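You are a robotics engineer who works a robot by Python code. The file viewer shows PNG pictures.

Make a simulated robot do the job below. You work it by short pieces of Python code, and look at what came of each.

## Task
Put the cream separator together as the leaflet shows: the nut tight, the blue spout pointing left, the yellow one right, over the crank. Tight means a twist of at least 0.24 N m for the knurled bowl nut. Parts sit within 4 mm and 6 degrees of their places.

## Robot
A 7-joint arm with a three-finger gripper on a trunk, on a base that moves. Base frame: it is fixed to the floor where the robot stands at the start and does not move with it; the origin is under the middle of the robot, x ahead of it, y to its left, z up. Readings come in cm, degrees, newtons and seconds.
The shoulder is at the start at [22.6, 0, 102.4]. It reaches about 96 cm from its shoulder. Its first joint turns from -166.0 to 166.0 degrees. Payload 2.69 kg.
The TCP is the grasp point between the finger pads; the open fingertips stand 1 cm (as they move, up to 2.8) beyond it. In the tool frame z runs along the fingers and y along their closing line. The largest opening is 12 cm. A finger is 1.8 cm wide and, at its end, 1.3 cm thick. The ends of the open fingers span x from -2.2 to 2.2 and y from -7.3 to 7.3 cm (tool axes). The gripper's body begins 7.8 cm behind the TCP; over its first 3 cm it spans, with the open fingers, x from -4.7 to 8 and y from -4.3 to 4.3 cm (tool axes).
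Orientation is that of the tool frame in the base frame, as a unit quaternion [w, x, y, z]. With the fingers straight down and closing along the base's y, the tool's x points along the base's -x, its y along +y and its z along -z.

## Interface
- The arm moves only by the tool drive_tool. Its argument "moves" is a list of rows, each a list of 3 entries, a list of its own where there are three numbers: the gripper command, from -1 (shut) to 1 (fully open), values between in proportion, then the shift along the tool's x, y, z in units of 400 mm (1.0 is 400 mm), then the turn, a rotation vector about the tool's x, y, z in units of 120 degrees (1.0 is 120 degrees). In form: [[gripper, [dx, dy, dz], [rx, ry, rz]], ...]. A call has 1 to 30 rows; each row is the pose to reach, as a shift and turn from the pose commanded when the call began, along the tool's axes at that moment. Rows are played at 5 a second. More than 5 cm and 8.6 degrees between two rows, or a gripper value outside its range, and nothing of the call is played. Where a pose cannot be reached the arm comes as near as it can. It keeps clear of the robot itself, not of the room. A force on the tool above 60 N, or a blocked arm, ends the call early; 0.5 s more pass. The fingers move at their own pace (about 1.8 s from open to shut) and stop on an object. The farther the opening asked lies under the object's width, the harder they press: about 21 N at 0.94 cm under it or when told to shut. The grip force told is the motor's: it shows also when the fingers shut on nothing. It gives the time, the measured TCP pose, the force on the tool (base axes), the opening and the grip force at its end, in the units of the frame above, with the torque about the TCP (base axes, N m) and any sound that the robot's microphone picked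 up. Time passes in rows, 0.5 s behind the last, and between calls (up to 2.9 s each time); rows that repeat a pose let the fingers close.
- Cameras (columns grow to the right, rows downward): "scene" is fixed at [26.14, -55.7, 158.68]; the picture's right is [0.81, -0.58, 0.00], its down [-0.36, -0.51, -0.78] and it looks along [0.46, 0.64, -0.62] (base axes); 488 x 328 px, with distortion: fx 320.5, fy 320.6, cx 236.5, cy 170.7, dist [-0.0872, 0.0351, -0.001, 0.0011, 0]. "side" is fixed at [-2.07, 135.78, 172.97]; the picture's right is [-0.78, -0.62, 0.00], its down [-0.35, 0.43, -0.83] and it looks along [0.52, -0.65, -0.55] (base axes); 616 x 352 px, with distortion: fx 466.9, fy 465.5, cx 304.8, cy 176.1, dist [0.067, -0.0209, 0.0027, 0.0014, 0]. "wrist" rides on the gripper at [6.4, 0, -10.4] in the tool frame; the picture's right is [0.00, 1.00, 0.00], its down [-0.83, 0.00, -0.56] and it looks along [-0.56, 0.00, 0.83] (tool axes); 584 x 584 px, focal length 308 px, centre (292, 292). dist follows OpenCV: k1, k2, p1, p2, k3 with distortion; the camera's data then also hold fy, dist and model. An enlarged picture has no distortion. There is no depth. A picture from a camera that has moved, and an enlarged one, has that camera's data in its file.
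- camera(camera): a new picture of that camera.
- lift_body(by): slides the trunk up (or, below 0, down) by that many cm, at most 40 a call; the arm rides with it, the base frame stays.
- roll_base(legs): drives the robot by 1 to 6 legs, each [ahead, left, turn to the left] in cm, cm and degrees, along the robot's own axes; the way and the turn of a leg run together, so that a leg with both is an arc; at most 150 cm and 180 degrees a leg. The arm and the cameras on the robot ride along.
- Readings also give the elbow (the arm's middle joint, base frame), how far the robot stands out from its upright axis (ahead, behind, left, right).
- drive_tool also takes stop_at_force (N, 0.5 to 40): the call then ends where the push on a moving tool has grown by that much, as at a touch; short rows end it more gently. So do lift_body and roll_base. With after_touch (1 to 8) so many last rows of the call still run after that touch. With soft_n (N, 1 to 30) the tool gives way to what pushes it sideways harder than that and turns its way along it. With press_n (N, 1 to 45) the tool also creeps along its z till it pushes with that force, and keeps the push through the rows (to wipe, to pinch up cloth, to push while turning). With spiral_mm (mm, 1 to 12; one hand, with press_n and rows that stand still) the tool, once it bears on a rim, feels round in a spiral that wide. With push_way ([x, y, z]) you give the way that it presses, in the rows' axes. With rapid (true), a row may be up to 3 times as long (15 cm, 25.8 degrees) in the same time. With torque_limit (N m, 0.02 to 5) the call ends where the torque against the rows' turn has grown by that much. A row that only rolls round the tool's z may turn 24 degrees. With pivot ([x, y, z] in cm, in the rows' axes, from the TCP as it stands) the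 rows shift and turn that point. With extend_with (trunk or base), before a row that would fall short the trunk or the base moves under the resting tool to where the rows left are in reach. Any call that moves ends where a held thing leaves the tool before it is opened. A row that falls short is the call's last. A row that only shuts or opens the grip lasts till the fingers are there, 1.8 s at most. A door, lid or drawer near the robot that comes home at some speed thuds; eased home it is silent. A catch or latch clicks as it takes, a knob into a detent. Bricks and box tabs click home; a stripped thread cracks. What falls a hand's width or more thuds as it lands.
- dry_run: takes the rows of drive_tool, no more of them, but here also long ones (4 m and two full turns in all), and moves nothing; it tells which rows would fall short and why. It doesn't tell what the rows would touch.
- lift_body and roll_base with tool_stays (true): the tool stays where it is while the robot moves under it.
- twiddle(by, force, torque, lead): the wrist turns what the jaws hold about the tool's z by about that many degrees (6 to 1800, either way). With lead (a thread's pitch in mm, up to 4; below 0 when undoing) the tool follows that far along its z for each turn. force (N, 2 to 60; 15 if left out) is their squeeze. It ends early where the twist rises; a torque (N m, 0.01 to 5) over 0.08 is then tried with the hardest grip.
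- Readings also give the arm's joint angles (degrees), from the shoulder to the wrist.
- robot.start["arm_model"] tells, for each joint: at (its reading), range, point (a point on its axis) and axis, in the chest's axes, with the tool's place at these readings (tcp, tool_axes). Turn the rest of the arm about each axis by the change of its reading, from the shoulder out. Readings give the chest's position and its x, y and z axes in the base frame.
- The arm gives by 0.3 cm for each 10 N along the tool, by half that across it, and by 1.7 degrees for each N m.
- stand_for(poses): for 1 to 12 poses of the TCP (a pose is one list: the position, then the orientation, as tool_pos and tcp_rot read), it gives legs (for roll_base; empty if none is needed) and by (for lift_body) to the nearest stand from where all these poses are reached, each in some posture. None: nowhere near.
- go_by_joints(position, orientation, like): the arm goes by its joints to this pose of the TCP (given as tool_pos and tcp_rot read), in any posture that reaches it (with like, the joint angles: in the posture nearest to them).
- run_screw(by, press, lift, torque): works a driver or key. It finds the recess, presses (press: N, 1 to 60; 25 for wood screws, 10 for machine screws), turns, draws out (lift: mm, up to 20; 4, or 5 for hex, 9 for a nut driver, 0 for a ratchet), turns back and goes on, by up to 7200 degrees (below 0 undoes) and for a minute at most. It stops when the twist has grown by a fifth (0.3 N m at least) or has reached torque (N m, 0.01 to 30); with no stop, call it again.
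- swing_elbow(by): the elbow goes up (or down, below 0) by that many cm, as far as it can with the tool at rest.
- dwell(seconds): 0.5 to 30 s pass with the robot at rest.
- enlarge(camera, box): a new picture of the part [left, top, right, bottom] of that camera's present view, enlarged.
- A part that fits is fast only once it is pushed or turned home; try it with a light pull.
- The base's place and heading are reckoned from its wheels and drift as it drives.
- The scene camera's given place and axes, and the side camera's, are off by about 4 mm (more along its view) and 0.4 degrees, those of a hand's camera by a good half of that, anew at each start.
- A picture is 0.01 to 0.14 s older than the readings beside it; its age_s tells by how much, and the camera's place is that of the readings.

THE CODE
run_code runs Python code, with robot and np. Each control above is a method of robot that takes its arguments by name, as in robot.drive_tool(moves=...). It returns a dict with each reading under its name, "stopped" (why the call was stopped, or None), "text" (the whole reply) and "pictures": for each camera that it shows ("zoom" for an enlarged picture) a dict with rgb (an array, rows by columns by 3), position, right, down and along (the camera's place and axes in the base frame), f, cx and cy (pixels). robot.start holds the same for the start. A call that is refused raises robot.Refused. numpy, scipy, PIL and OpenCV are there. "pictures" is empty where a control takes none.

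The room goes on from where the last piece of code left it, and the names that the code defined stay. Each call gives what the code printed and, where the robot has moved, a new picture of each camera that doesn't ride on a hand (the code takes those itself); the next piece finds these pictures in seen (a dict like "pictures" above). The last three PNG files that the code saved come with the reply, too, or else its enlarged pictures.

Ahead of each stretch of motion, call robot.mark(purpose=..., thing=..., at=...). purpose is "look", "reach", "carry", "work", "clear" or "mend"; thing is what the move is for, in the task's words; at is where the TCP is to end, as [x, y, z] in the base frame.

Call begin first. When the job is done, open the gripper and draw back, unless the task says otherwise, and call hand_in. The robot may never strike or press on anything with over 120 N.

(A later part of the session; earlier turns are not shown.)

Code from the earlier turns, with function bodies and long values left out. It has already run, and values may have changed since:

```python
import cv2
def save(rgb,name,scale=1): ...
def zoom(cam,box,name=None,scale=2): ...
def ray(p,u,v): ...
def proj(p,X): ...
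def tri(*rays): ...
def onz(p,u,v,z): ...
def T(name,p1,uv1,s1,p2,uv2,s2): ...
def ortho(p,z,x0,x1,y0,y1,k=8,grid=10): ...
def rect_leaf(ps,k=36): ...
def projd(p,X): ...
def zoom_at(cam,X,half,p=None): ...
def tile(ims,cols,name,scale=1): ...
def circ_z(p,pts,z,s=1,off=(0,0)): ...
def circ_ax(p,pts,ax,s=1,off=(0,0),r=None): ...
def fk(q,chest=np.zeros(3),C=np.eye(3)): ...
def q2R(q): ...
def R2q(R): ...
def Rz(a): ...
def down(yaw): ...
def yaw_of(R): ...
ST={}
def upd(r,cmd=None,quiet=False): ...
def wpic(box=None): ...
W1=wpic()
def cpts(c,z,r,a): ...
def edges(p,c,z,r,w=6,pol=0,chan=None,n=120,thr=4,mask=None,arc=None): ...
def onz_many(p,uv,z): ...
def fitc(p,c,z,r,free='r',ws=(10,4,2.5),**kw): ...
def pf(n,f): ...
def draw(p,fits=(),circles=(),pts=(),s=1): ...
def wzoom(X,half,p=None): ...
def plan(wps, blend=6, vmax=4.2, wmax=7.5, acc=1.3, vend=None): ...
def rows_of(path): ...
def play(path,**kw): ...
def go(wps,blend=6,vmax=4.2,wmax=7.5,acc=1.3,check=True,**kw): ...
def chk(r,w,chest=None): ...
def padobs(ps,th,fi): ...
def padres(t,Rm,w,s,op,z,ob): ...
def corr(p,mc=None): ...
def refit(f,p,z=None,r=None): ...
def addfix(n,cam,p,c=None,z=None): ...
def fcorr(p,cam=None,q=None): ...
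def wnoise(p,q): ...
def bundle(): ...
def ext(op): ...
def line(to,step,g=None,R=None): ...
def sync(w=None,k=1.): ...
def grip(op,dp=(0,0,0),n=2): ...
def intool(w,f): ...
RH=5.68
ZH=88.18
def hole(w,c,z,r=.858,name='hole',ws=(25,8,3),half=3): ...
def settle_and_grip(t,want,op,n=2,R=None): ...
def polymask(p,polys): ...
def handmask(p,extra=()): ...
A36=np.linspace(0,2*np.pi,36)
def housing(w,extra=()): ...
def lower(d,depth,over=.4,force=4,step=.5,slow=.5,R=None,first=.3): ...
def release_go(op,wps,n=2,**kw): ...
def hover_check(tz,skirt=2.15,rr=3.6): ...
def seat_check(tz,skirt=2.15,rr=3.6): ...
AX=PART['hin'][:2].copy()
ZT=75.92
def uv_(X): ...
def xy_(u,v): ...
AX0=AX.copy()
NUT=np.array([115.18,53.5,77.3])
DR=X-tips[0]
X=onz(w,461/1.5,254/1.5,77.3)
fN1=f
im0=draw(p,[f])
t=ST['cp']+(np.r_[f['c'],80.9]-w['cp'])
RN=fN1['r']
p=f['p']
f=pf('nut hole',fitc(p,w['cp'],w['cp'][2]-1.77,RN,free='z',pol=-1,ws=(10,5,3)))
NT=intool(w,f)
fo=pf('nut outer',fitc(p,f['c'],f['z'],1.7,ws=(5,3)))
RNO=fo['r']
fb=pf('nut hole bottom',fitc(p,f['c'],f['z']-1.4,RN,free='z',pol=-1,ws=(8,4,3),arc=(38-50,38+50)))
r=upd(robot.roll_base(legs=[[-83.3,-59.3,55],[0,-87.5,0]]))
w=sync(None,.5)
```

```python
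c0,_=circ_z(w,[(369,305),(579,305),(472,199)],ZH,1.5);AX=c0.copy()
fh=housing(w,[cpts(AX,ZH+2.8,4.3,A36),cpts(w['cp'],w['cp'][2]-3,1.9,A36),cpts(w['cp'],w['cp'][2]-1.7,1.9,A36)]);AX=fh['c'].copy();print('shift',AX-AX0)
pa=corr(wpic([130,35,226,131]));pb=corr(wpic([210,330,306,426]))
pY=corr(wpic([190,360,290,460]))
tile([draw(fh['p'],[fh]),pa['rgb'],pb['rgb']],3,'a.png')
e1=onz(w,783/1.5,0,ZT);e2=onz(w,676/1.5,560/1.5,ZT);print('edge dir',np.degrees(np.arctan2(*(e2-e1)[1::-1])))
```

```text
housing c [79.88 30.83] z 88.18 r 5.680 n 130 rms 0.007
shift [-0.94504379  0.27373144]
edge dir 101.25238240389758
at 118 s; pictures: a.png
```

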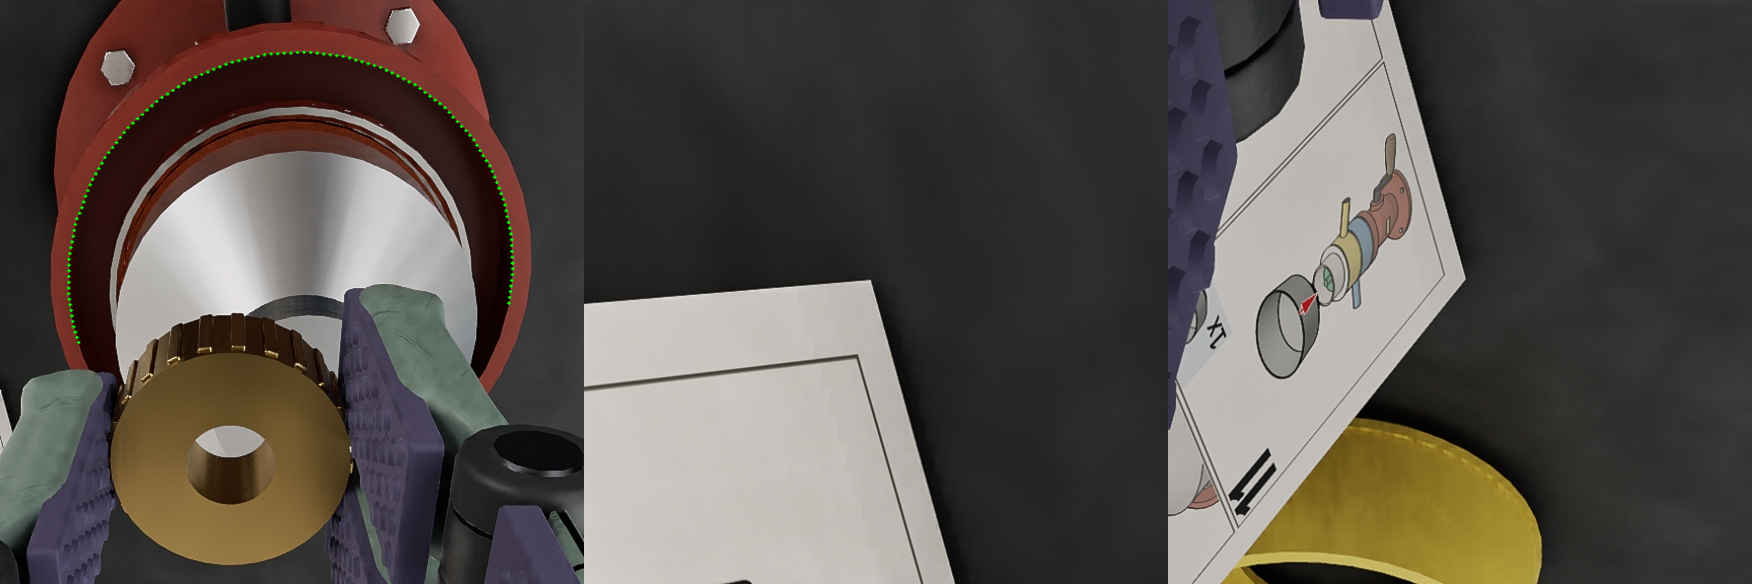

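```python
a=onz(pa,871-584,280,ZT+.3);b=onz(pb,1466-1168,279,ZT+.3);print('leaflet dir now',np.degrees(np.arctan2(*(b-a)[1::-1])),np.linalg.norm(b-a))
w1=corr(W1);e1=onz(w1,0,126/1.5,ZT);e2=onz(w1,876/1.5,129.5/1.5,ZT);print('edge dir stand1',np.degrees(np.arctan2(*(e2-e1)[1::-1])))
sync(w,.6)
NB=np.array([0.0,0.056,3.1])
def nutpos(w): return w['cp']+w['cR']@NB
def nutmask(w): return [cpts(AX,ZH+2.8,4.3,A36),cpts(w['cp'],w['cp'][2]-3,1.9,A36),cpts(w['cp'],w['cp'][2]-1.7,1.9,A36)]
t=ST['cp']+np.r_[fh['c'],fh['z']+7.48+.55]-nutpos(w)
r=go([(t+[0,0,1],down(92.4)),(t,down(92.4))],blend=1,vmax=2,acc=.7)
w=sync(None,.3);fh=housing(w,nutmask(w));print('offset',np.r_[fh['c'],fh['z']+7.48]-nutpos(w))
p=corr(wzoom(nutpos(w),2.5,w));fb=pf('nut hole bottom',fitc(p,nutpos(w),nutpos(w)[2],RN,free='z',ws=(5,3),arc=(92-50,92+50)));print(intool(w,fb))
fo=pf('nut outer',fitc(p,nutpos(w),nutpos(w)[2]+1.38,RNO,free='z',ws=(5,3),mask=handmask(p)));print(intool(w,fo))
SD=fcorr(zoom_at('side',[*AX0,96],3))
tile([draw(p,[fb],circles=[(fh['c'],fh['z']+7.48,.5)]),draw(fh['p'],[fh])],2,'a.png',1.4);save(SD['rgb'],'b.png',2)
```

```text
leaflet dir now 100.04911429627707 42.15206768028293
edge dir stand1 99.90032450542037
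  sync [0.02 0.01 0.01] [-0.02  0.01  0.  ] cam tcp [ 81.57  29.15 102.07] z [ 0.0012 -0.0022 -1.    ]
t 119.1 stop None pos [79.89, 30.91, 99.35] yaw 92.4 z [ 0.0015 -0.0042 -1.    ] F [-0.1, -0.9, -1.0] T [0.02, 0.02, -0.04] open 3.28 18.7
  q [63.6, 111.7, -63.0, 127.7, 123.5, -96.4, -11.5] elbow [71.71, -3.56, 117.08] base [27.19, 16.83, 9.9] chest [39.53, 19.38, 102.27]
   {"joints allow a turn about the tool's z of": [40.0, -170.0]}
  sync [0.   0.02 0.1 ] [-0.32  0.01  0.06] cam tcp [79.93 30.85 99.4 ] z [-2.0e-04 -5.6e-03 -1.0e+00]
housing c [79.86 30.78] z 88.27 r 5.680 n 135 rms 0.007
offset [-0.00558006 -0.05461728 -0.55861303]
nut hole bottom c [79.87 30.8 ] z 96.33 r 0.638 n 120 rms 0.001
[0.02721205 0.05721456 3.07346126]
nut outer c [79.87 30.85] z 97.71 r 1.703 n 65 rms 0.002
[-0.00929315  0.05764785  1.69564581]
at 119 s; pictures: scene, side, a.png, b.png
```

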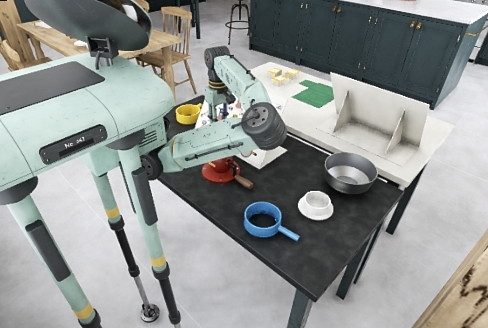

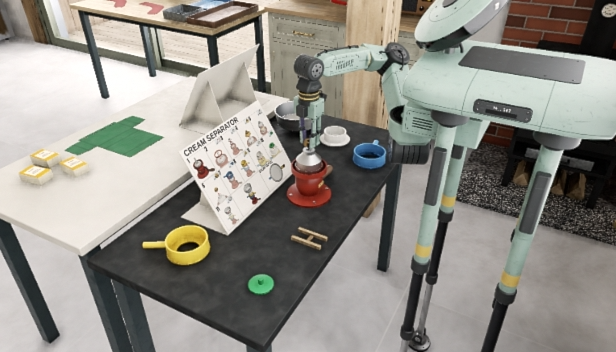

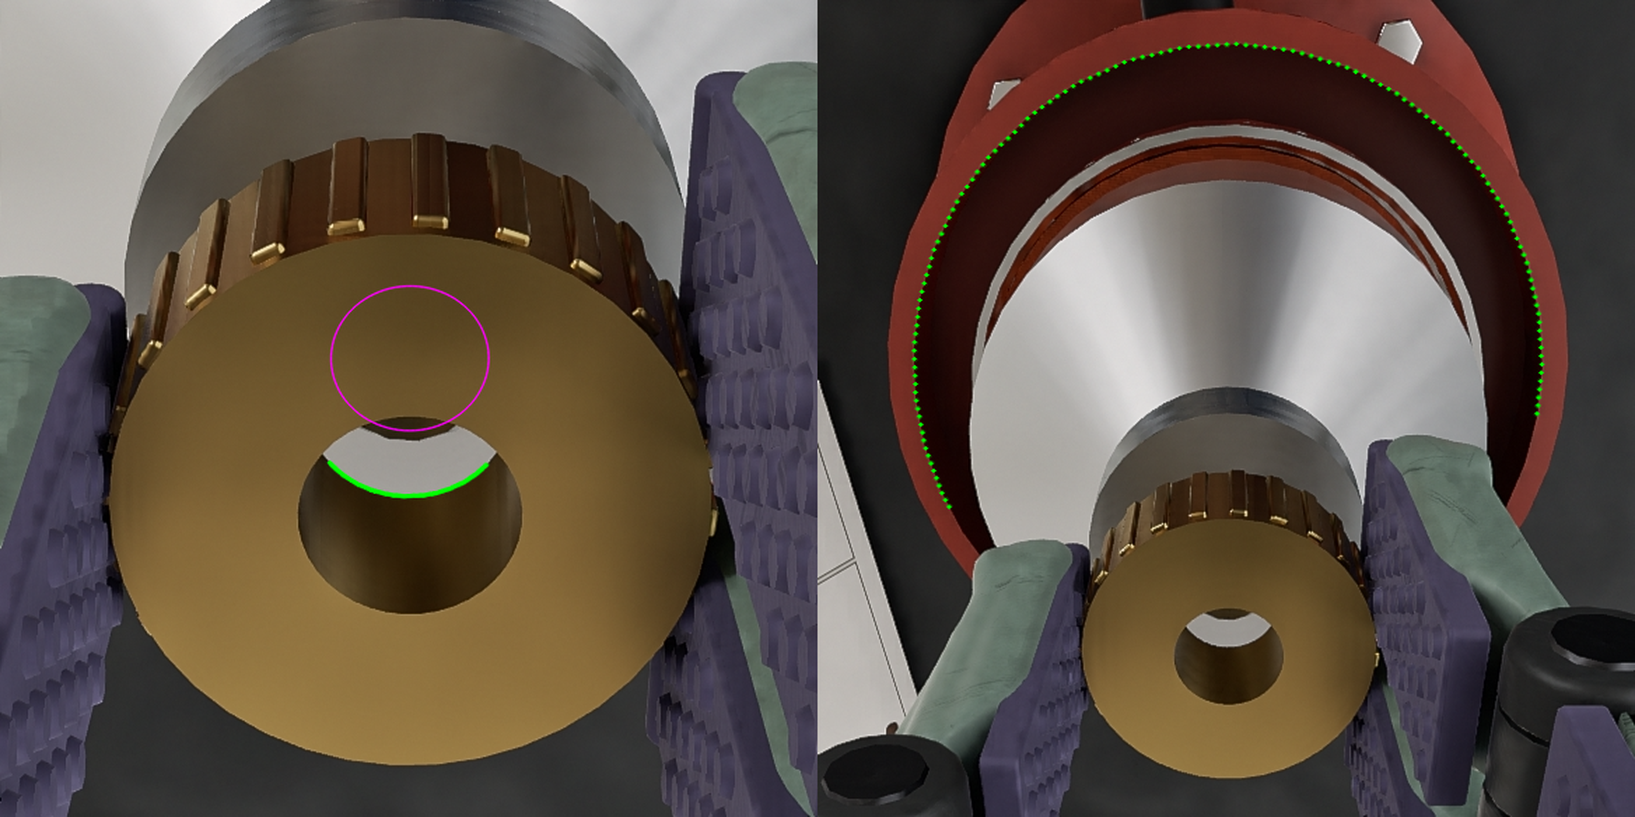

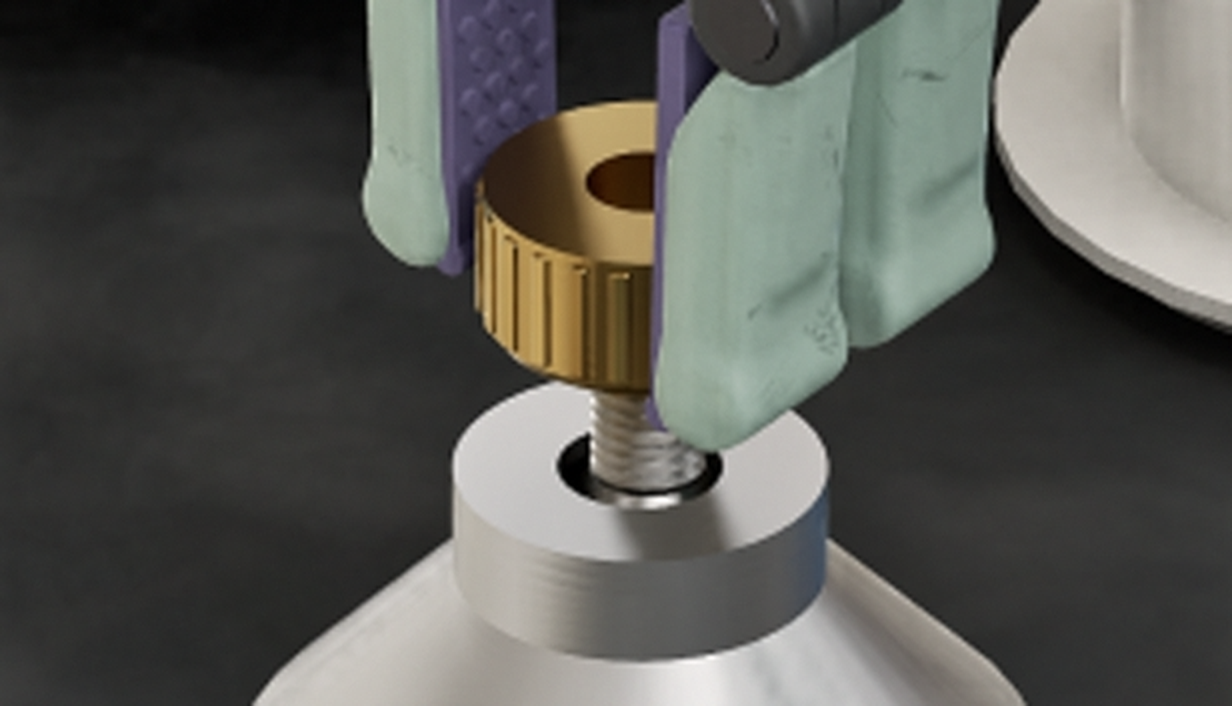

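```python
sync(w,.6)
c=ST['cp']+[0,-.02,0]
r=play([(c-[0,0,z],down(92.4),ST['g']) for z in np.r_[.25,.45,np.arange(.58,2.0,.1)]],stop_at_force=3)
def nut_state():
    w=sync(None,0);fh=housing(w,nutmask(w));y=yaw_of(w['cR'])
    print('tcp rel axis',(w['cp']-np.r_[fh['c'],fh['z']]).round(2),'nut bottom over spindle top (if held) %.2f'%(nutpos(w)[2]-fh['z']-7.48))
    SD=fcorr(zoom_at('side',[*AX0,95.5],3))
    tile([fh['p']['rgb'],cv2.resize(SD['rgb'],None,fx=1.65,fy=1.65,interpolation=cv2.INTER_CUBIC)],2,'a.png',.9)
    return w,fh,SD
w,fh,SD=nut_state()
print(robot.dry_run(moves=[[ST['g']/6-1,[0,0,0],[0,0,a/120]] for a in range(20,181,20)])['text'])
```

```text
sync [0.   0.01 0.07] [-0.22  0.01  0.04] cam tcp [79.93 30.85 99.4 ] z [-2.0e-04 -5.6e-03 -1.0e+00]
t 121.5 stop stopped in row 10: the force on the tool changed by as much as was asked; the commanded pose now lies on the row's line, as far along as the tool got pos [79.83, 30.84, 98.24] yaw 92.4 z [-0.0014  0.0014 -1.    ] F [0.4, -1.1, -0.5] T [-0.04, 0.01, -0.03] open 3.28 18.7
  q [64.0, 111.3, -64.3, 128.7, 122.6, -95.0, -11.5] elbow [71.53, -4.08, 116.63] base [27.19, 16.83, 9.9] chest [39.55, 19.32, 102.26]
   {"joints allow a turn about the tool's z of": [40.0, -170.0], 'stopped in row 10': "the force on the tool changed by as much as was asked; the commanded pose now lies on the row's line, as far along as the tool got"}
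  sync [ 0.11 -0.01 -0.  ] [-0.01 -0.08  0.01] cam tcp [79.94 30.83 98.24] z [-1.0e-04  1.2e-03 -1.0e+00]
housing c [79.89 30.82] z 88.22 r 5.680 n 133 rms 0.006
tcp rel axis [5.000e-02 1.000e-02 1.001e+01] nut bottom over spindle top (if held) -0.57
every row is in reach
at 122 s; pictures: scene, side, a.png
```

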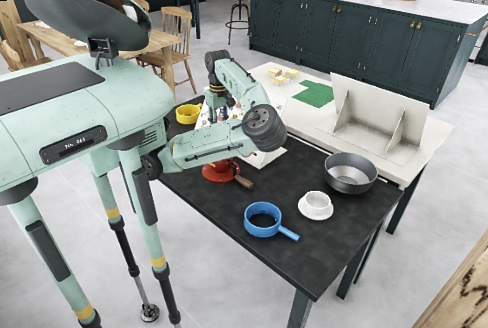

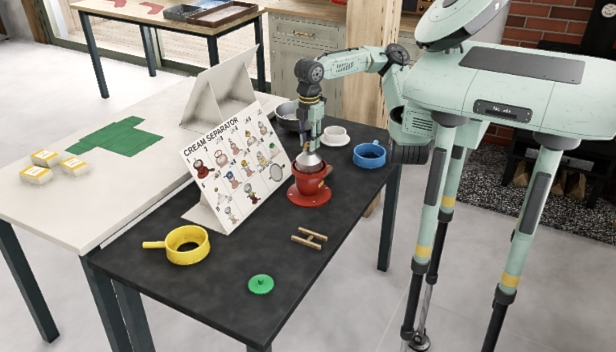

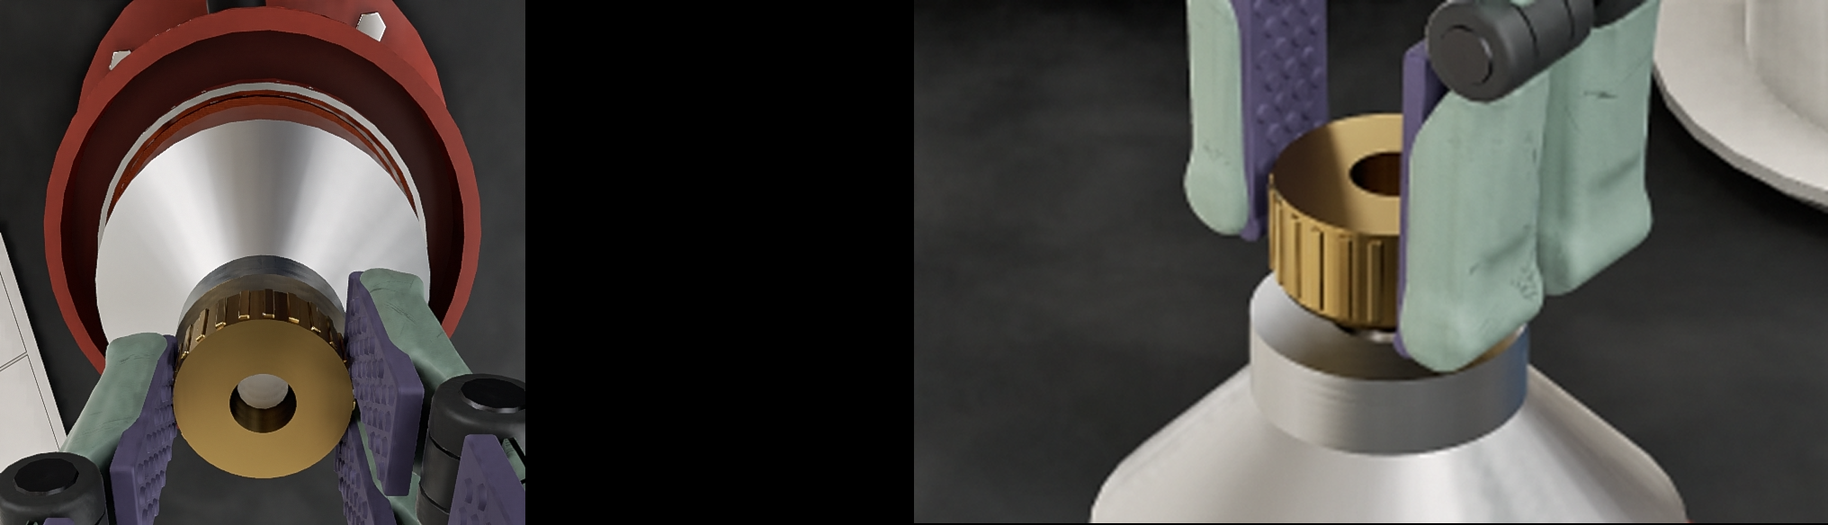

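```python
robot.mark(purpose='work',thing='knurled bowl nut',at=[*AX,97.5])
r=upd(robot.drive_tool(moves=[[ST['g']/6-1,[0,0,0],[0,0,a/120]] for a in [2,8,20,36,54,72,90,108,124,136,142]],press_n=3,torque_limit=.15))
print(r['text'])
w,fh,SD=nut_state()
```

```text
t 123.6 stop stopped in row 8: the arm was blocked (arm near the robot's body); the commanded pose is now the measured one pos [79.87, 30.74, 98.2] yaw 12.4 z [ 0.  0. -1.] F [1.1, -0.3, 0.1] T [0.01, -0.01, -0.01] open 3.28 18.7
  q [70.1, 123.3, -67.9, 128.7, 129.0, -84.4, 60.7] elbow [66.75, -2.79, 122.88] base [27.19, 16.83, 9.9] chest [39.55, 19.32, 102.25]
   {"joints allow a turn about the tool's z of": [0.0, -250.0], 'stops so far': 1, 'stopped in row 8': "the arm was blocked (arm near the robot's body); the commanded pose is now the measured one"}
time: 123.6
tool_pos: [79.87, 30.74, 98.2]
tcp_rot: [0.0, -0.108, 0.994, 0.0]
wrist_force: [1.1, -0.3, 0.1]
ft_torque: [0.01, -0.01, -0.01]
opening: 3.28
finger_force: 18.7
joint angles: [70.1, 123.3, -67.9, 128.7, 129.0, -84.4, 60.7]
elbow: [66.75, -2.79, 122.88]
joints allow a turn about the tool's z of: [0.0, -250.0]
trunk travel left (down, up): [-59.9, 1.4]
robot x, y, heading: [27.19, 16.83, 9.9]
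stands out: [59.2, 30.6, 30.6, 33.9]
chest position: [39.55, 19.32, 102.25]
chest axes: [[0.9856, 0.1693, 0.0], [-0.1693, 0.9856, 0.0001], [0.0, -0.0001, 1.0]]
stops so far: 1
stopped in row 8: the arm was blocked (arm near the robot's body); the commanded pose is now the measured one
  sync [0.09 0.03 0.04] [0.02 0.12 0.09] cam tcp [79.96 30.77 98.24] z [-2.1e-03  3.0e-04 -1.0e+00]
housing c [79.93 30.83] z 88.27 r 5.680 n 133 rms 0.006
tcp rel axis [ 0.03 -0.06  9.97] nut bottom over spindle top (if held) -0.61
at 124 s; pictures: scene, side, a.png
```

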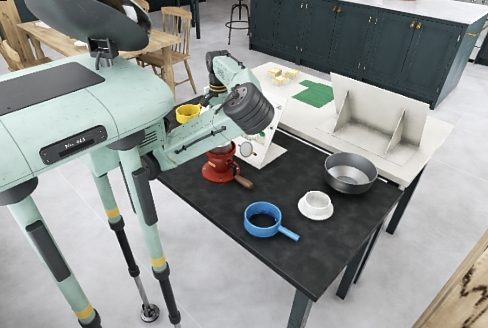

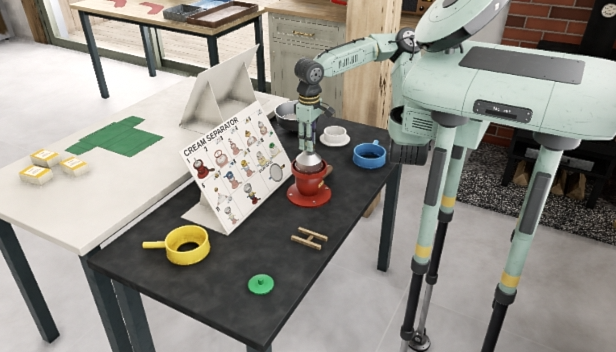

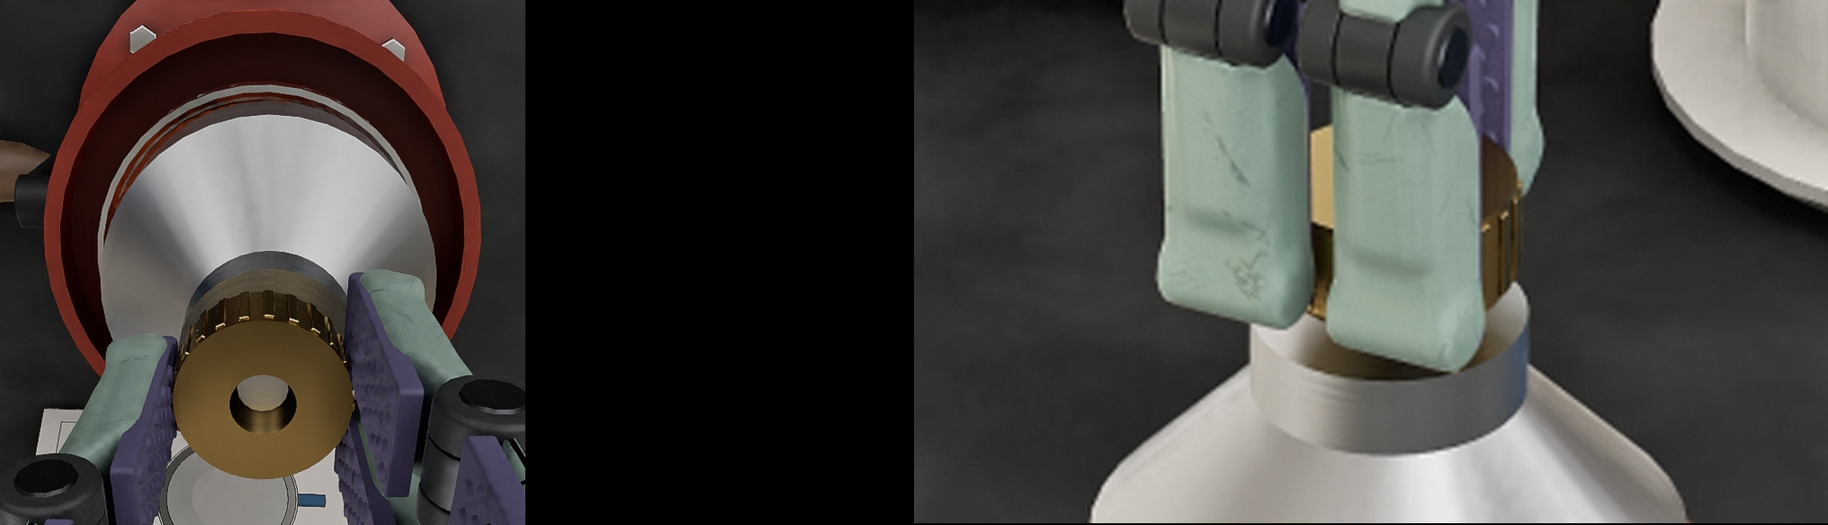

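```python
r=upd(robot.swing_elbow(by=-9))
w,fh,SD=nut_state()
```

```text
t 124.6 stop None pos [79.86, 30.74, 98.2] yaw 12.5 z [ 2.e-03  2.e-04 -1.e+00] F [-0.4, -1.1, 0.2] T [-0.04, 0.0, 0.01] open 3.28 19.0
  q [62.4, 108.0, -63.1, 128.8, 121.0, -98.2, 70.3] elbow [72.14, -3.88, 115.01] base [27.19, 16.83, 9.9] chest [39.56, 19.31, 102.28]
   {'stops so far': 1}
  sync [0.1  0.03 0.04] [-0.04  0.13  0.05] cam tcp [79.96 30.77 98.24] z [-2.e-04 -6.e-04 -1.e+00]
housing c [79.93 30.83] z 88.26 r 5.680 n 133 rms 0.006
tcp rel axis [ 0.02 -0.06  9.97] nut bottom over spindle top (if held) -0.61
at 125 s; pictures: scene, side, a.png
```

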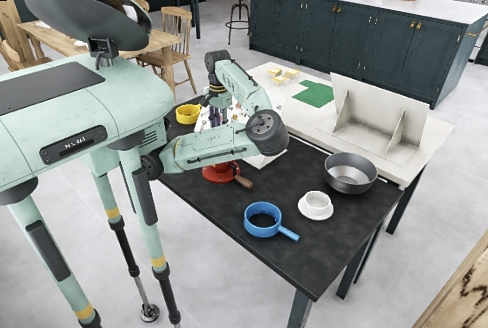

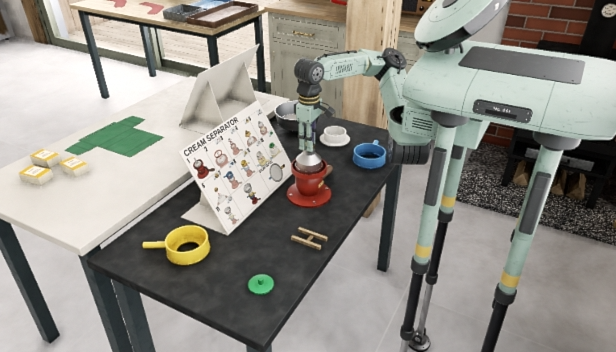

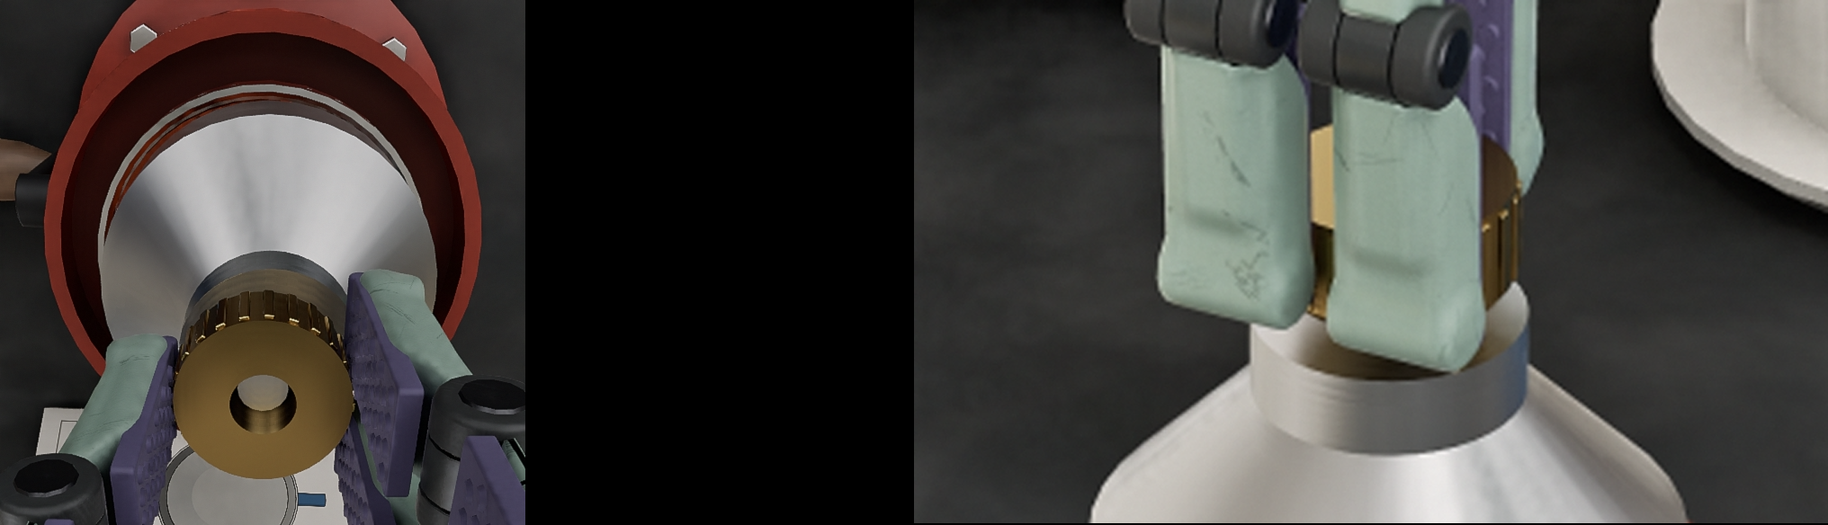

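```python
def nut_meas(w,fh,z0):
    p=corr(wzoom([*fh['c'],fh['z']+z0],2.6,w));best=None
    for dz in (-.45,-.3,-.15,0,.15):
        f=fitc(p,fh['c'],fh['z']+z0+dz,RNO,free='z',ws=(6,4,3),mask=handmask(p),thr=2.5)
        sc=f['rms']+.3/max(f['n'],1)
        if best is None or sc<best[0]: best=(sc,f)
    f=pf('nut top',best[1]);print('  rel',(f['c']-fh['c']).round(2),'top over housing %.2f'%(f['z']-fh['z']),'in tool',intool(w,f).round(2));save(draw(p,[f]),'b.png',1.2);return f
f=nut_meas(w,fh,8.28)
r=upd(robot.twiddle(by=360,force=15,lead=2));print(r['text']);ST['g']=r['opening']
w,fh,SD=nut_state();f=nut_meas(w,fh,8.1)
```

```text
nut top c [79.95 30.83] z 96.52 r 1.703 n 70 rms 0.003
  rel [ 0.02 -0.  ] top over housing 8.25 in tool [-0.01  0.06  1.72]
t 141.5 stop None pos [79.86, 30.86, 98.0] yaw 12.1 z [ 0.  0. -1.] F [0.1, 0.2, -0.3] T [-0.01, -0.02, 0.01] open 5.03 0.1
  q [62.4, 107.9, -63.3, 128.9, 121.0, -98.0, 70.6] elbow [72.21, -3.94, 114.65] base [27.19, 16.83, 9.9] chest [39.55, 19.29, 102.12]
   {'mean force': [-0.02, -0.73, 0.37], 'stops so far': 1, 'fingers rolled': 360.0, 'strokes': 3}
time: 141.5
tool_pos: [79.86, 30.86, 98.0]
tcp_rot: [0.0, -0.105, 0.994, 0.0]
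wrist_force: [0.1, 0.2, -0.3]
mean force: [-0.02, -0.73, 0.37]
ft_torque: [-0.01, -0.02, 0.01]
opening: 5.03
finger_force: 0.1
joint angles: [62.4, 107.9, -63.3, 128.9, 121.0, -98.0, 70.6]
elbow: [72.21, -3.94, 114.65]
trunk travel left (down, up): [-59.9, 1.4]
robot x, y, heading: [27.19, 16.83, 9.9]
stands out: [59.0, 30.6, 30.6, 34.8]
chest position: [39.55, 19.29, 102.12]
chest axes: [[0.9856, 0.1692, 0.0003], [-0.1692, 0.9856, -0.0001], [-0.0003, 0.0001, 1.0]]
stops so far: 1
fingers rolled: 360.0
strokes: 3
  sync [ 0.14 -0.11  0.04] [0.07 0.05 0.13] cam tcp [80.   30.75 98.04] z [-8.0e-04  1.3e-03 -1.0e+00]
housing c [80.02 30.82] z 88.24 r 5.680 n 128 rms 0.006
tcp rel axis [-0.02 -0.06  9.8 ] nut bottom over spindle top (if held) -0.78
nut top c [80.02 30.81] z 96.33 r 1.703 n 106 rms 0.005
  rel [ 0.   -0.01] top over housing 8.09 in tool [-0.04  0.05  1.71]
at 141 s; pictures: scene, side, a.png, b.png
```

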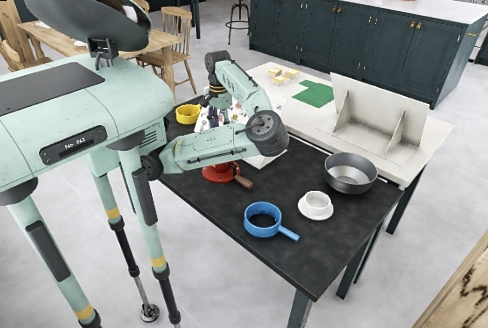

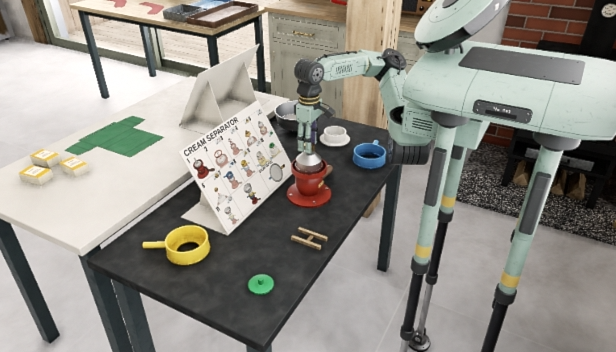

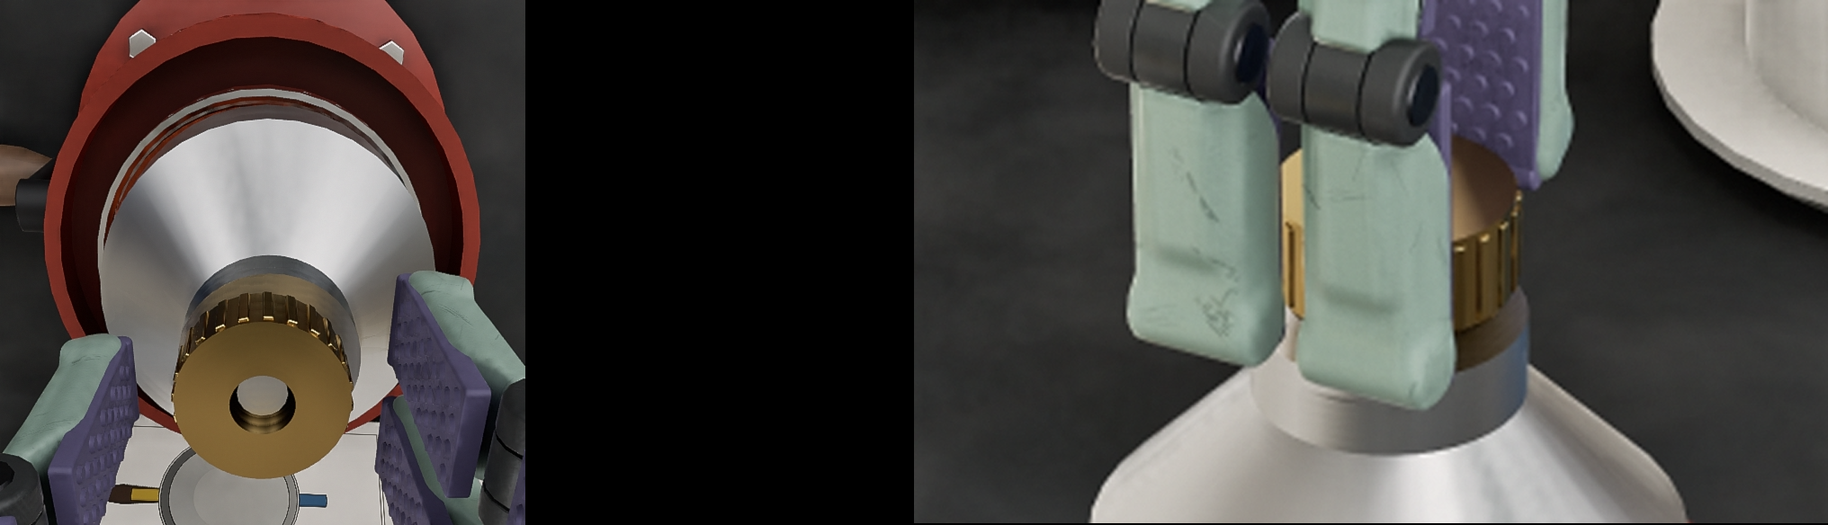

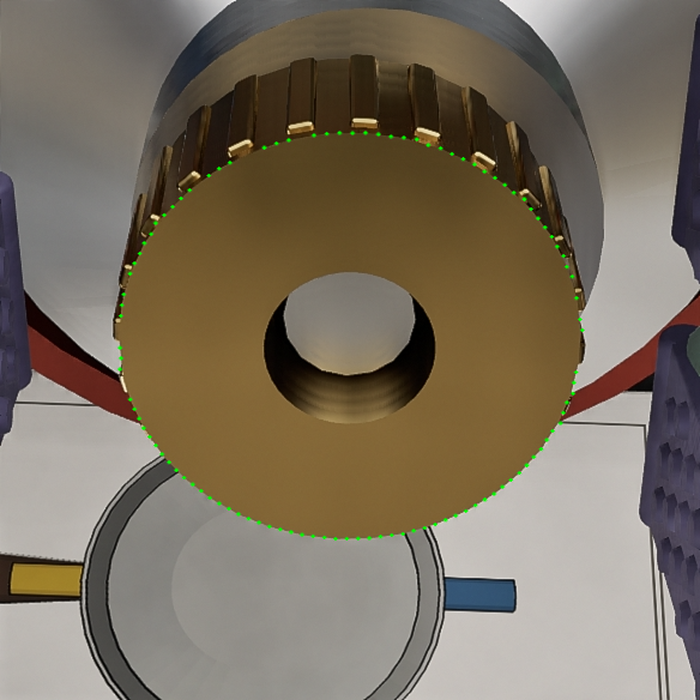

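```python
r=upd(robot.twiddle(by=1320,force=15,lead=1.8,torque=.34));print(r['text']);ST['g']=r['opening']
w,fh,SD=nut_state();f=nut_meas(w,fh,7.7)
```

```text
t 182.7 stop it turns too hard, or the strokes slip, at about 0.33 N m pos [79.86, 30.75, 97.5] yaw 62.9 z [ 0.001  -0.0017 -1.    ] F [0.6, -0.6, -0.9] T [0.0, 0.0, 0.01] open 5.03 0.0
  q [58.1, 100.1, -60.8, 129.4, 117.0, -105.2, 24.4] elbow [75.23, -3.46, 110.2] base [27.19, 16.83, 9.9] chest [39.58, 19.31, 102.2]
   {'mean force': [-0.44, 0.04, -0.16], 'stops so far': 1, 'fingers rolled': 661.0, 'strokes': 6}
time: 182.7
tool_pos: [79.86, 30.75, 97.5]
tcp_rot: [0.0, -0.522, 0.853, -0.001]
wrist_force: [0.6, -0.6, -0.9]
mean force: [-0.44, 0.04, -0.16]
ft_torque: [0.0, 0.0, 0.01]
opening: 5.03
finger_force: 0.0
joint angles: [58.1, 100.1, -60.8, 129.4, 117.0, -105.2, 24.4]
elbow: [75.23, -3.46, 110.2]
trunk travel left (down, up): [-59.9, 1.4]
robot x, y, heading: [27.19, 16.83, 9.9]
stands out: [59.2, 30.6, 30.6, 34.9]
chest position: [39.58, 19.31, 102.2]
chest axes: [[0.9856, 0.1692, 0.0], [-0.1692, 0.9856, 0.0], [0.0, 0.0, 1.0]]
stops so far: 1
fingers rolled: 661.0
strokes: 6
stopped: it turns too hard, or the strokes slip, at about 0.33 N m
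  sync [0.02 0.03 0.04] [-0.06  0.17 -0.  ] cam tcp [79.88 30.78 97.54] z [-0.0019 -0.0027 -1.    ]
housing c [79.79 30.77] z 88.22 r 5.680 n 124 rms 0.007
tcp rel axis [0.09 0.01 9.32] nut bottom over spindle top (if held) -1.26
nut top c [79.82 30.77] z 95.99 r 1.703 n 106 rms 0.006
  rel [0.03 0.  ] top over housing 7.77 in tool [0.03 0.04 1.55]
at 183 s; pictures: scene, side, a.png, b.png
```

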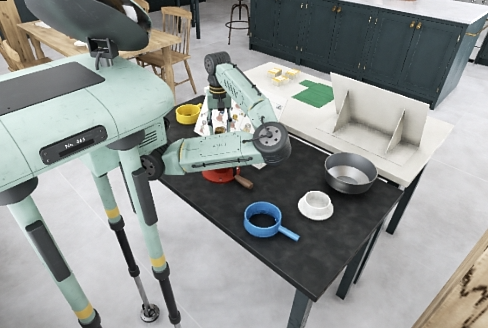

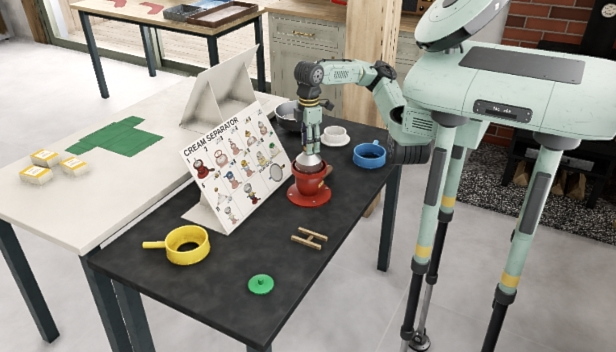

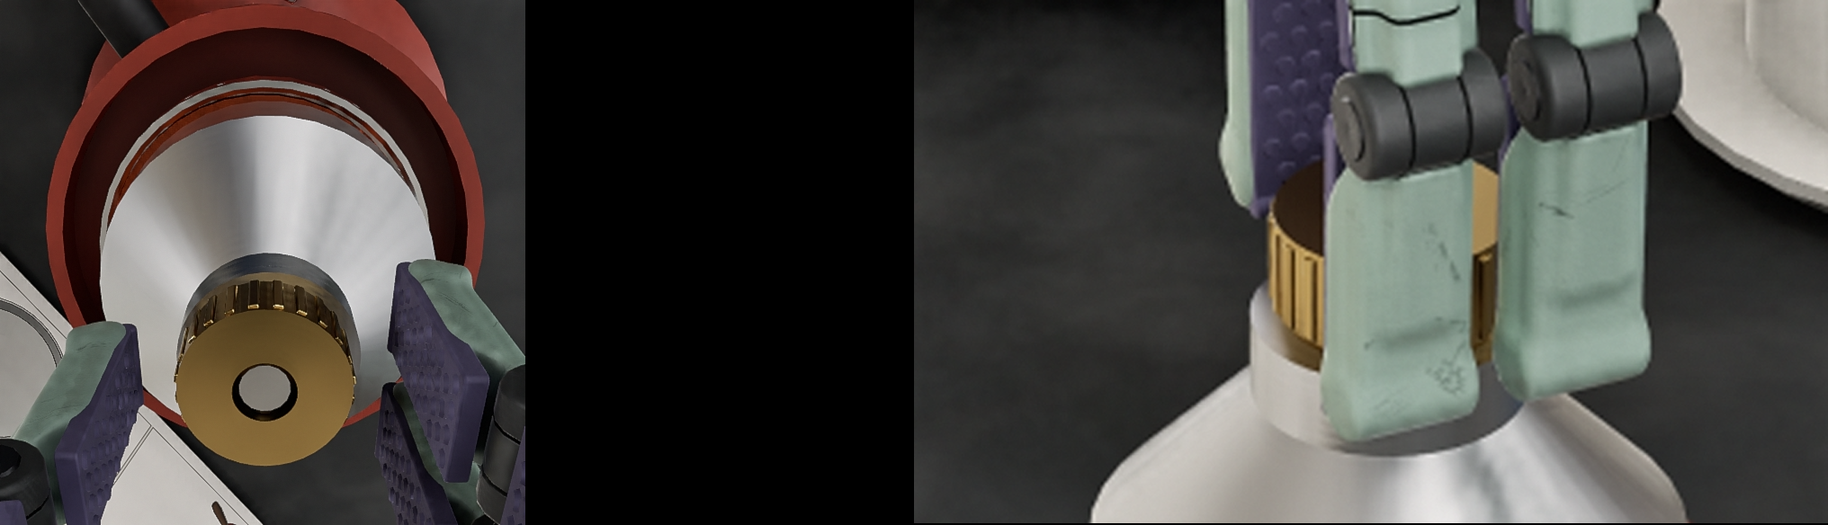

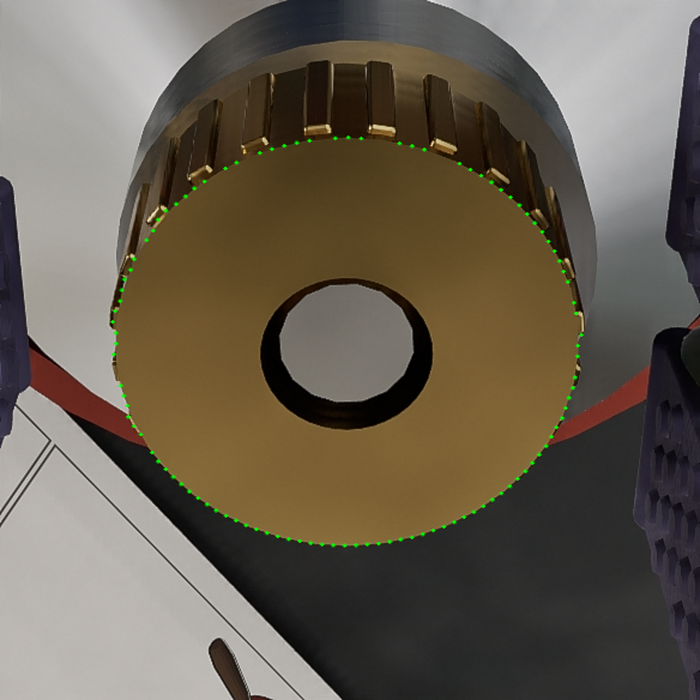

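```python
fa=pf('hood top',fitc(SD,AX0,88.24+6.28,1.97,ws=(5,3),arc=(20,130)))
s=SD;im=draw(SD,circles=[(AX0+[0,.05],88.24+6.3,1.96),(AX0,88.24+7.72,1.703),(AX0,88.24+6.32,1.703)],s=4)
save(np.hstack([im[350:1300,800:1500],draw(SD,s=4)[350:1300,800:1500]]),'a.png')
p=f['p'];print('hood top (wrist)',circ_z(p,[(350,42),(200,107),(500,100),(133,200),(595,240)],fh['z']+6.3,1.2),fh['c'])
print('spindle top',fitc(p,fh['c'],fh['z']+7.48,.5,ws=(8,4,3),pol=-1)['c'])
fs=pf('hood shoulder',fitc(fh['p'],fh['c'],fh['z']+2.8,4.2,free='z',ws=(6,3),mask=handmask(fh['p'])));print(fs['z']-fh['z'])
```

```text
hood top c [81.24 31.11] z 94.52 r 1.359 n 41 rms 0.012
hood top (wrist) (array([79.77876438, 30.88533635]), np.float64(1.8922992328034374)) [79.79413898 30.76941377]
spindle top [79.84955609 30.82927684]
hood shoulder c [79.76 30.85] z 90.98 r 4.200 n 59 rms 0.006
2.7614569890281473
at 183 s; pictures: a.png
```

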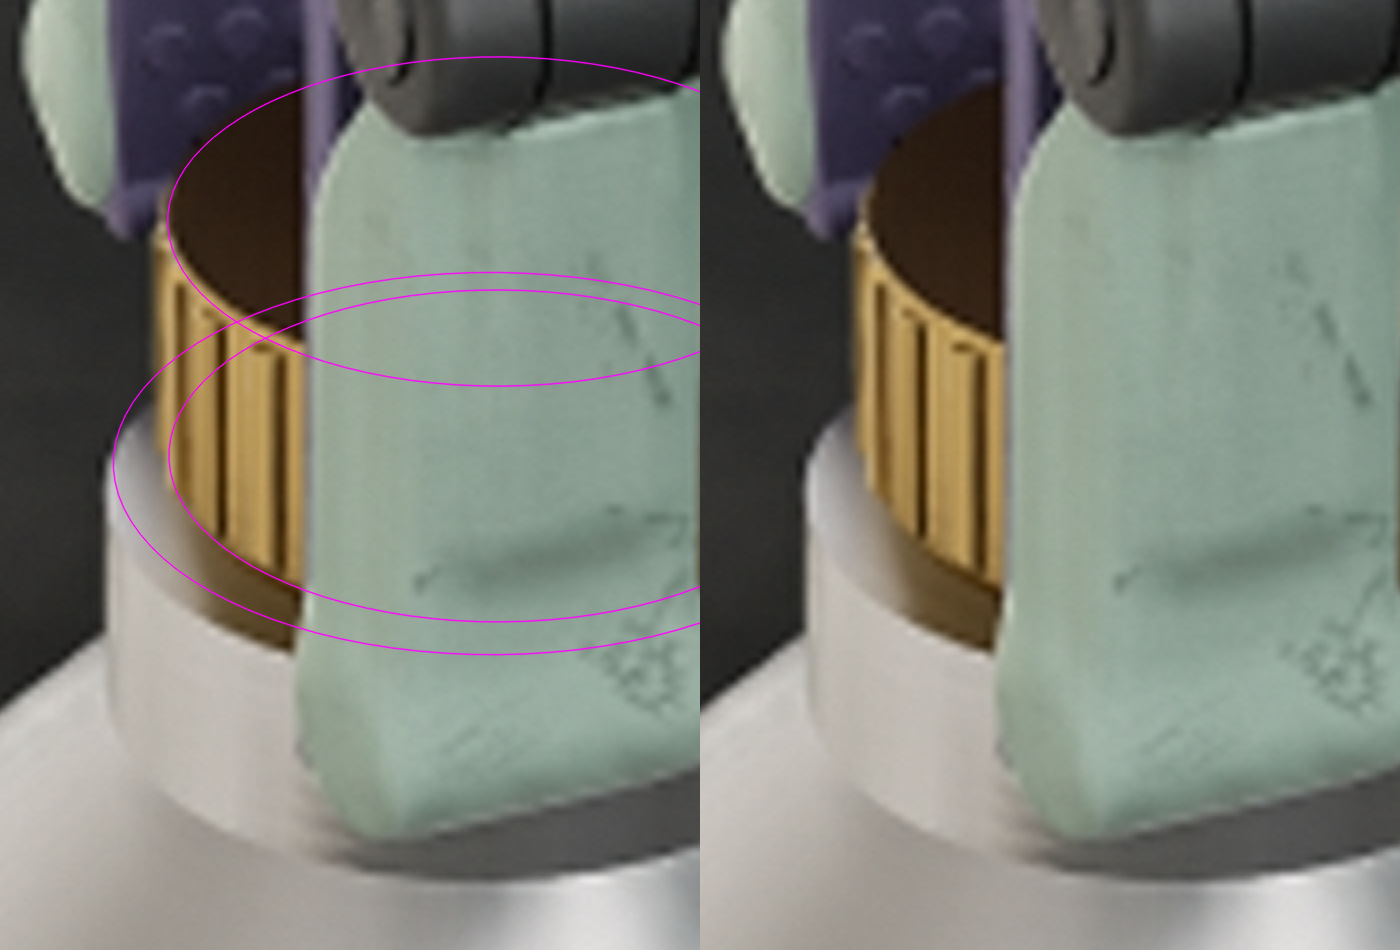

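```python
K0=f['p']
r=grip(0,(0,0,.1),n=1);T0=np.array(r['ft_torque'])
r=upd(robot.drive_tool(moves=[[-1,[0,0,0],[0,0,a/120]] for a in np.arange(.5,6.1,.5)],torque_limit=.31));ST['g']=0
print(r['text'])
w=sync(None,0);K1=corr(wzoom([*fh['c'],fh['z']+7.7],2.6,w));tile([K0['rgb'],K1['rgb']],2,'a.png',1.3)
```

```text
t 183.4 stop None pos [79.82, 30.78, 97.69] yaw 62.9 z [ 0.0038 -0.0024 -1.    ] F [1.5, -1.1, 2.3] T [0.0, 0.04, -0.02] open 3.29 16.3
  q [58.9, 101.8, -61.5, 129.3, 117.7, -103.7, 23.5] elbow [74.63, -3.17, 111.41] base [27.19, 16.83, 9.9] chest [39.58, 19.16, 102.2]
   {"joints allow a turn about the tool's z of": [90.0, -200.0], 'stops so far': 1}
t 187.6 stop None pos [79.96, 30.67, 97.61] yaw 57.6 z [ 0.001  -0.0018 -1.    ] F [0.0, -0.9, 2.7] T [-0.04, 0.03, 0.27] open 3.29 20.8
  q [61.5, 106.0, -63.1, 129.3, 119.6, -99.4, 26.3] elbow [73.1, -3.65, 113.6] base [27.19, 16.83, 9.9] chest [39.5, 19.24, 102.25]
   {"joints allow a turn about the tool's z of": [70.0, -200.0], 'stops so far': 1}
time: 187.6
tool_pos: [79.96, 30.67, 97.61]
tcp_rot: [0.0, -0.482, 0.876, -0.001]
wrist_force: [0.0, -0.9, 2.7]
ft_torque: [-0.04, 0.03, 0.27]
opening: 3.29
finger_force: 20.8
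joint angles: [61.5, 106.0, -63.1, 129.3, 119.6, -99.4, 26.3]
elbow: [73.1, -3.65, 113.6]
joints allow a turn about the tool's z of: [70.0, -200.0]
trunk travel left (down, up): [-59.9, 1.4]
robot x, y, heading: [27.19, 16.83, 9.9]
stands out: [59.1, 30.6, 30.6, 34.7]
chest position: [39.5, 19.24, 102.25]
chest axes: [[0.9856, 0.1692, 0.0002], [-0.1692, 0.9856, 0.0001], [-0.0002, -0.0002, 1.0]]
stops so far: 1
  sync [-0.04  0.09  0.08] [0.06 0.05 0.01] cam tcp [79.92 30.76 97.69] z [ 1.e-04 -6.e-04 -1.e+00]
at 188 s; pictures: scene, side, a.png
```

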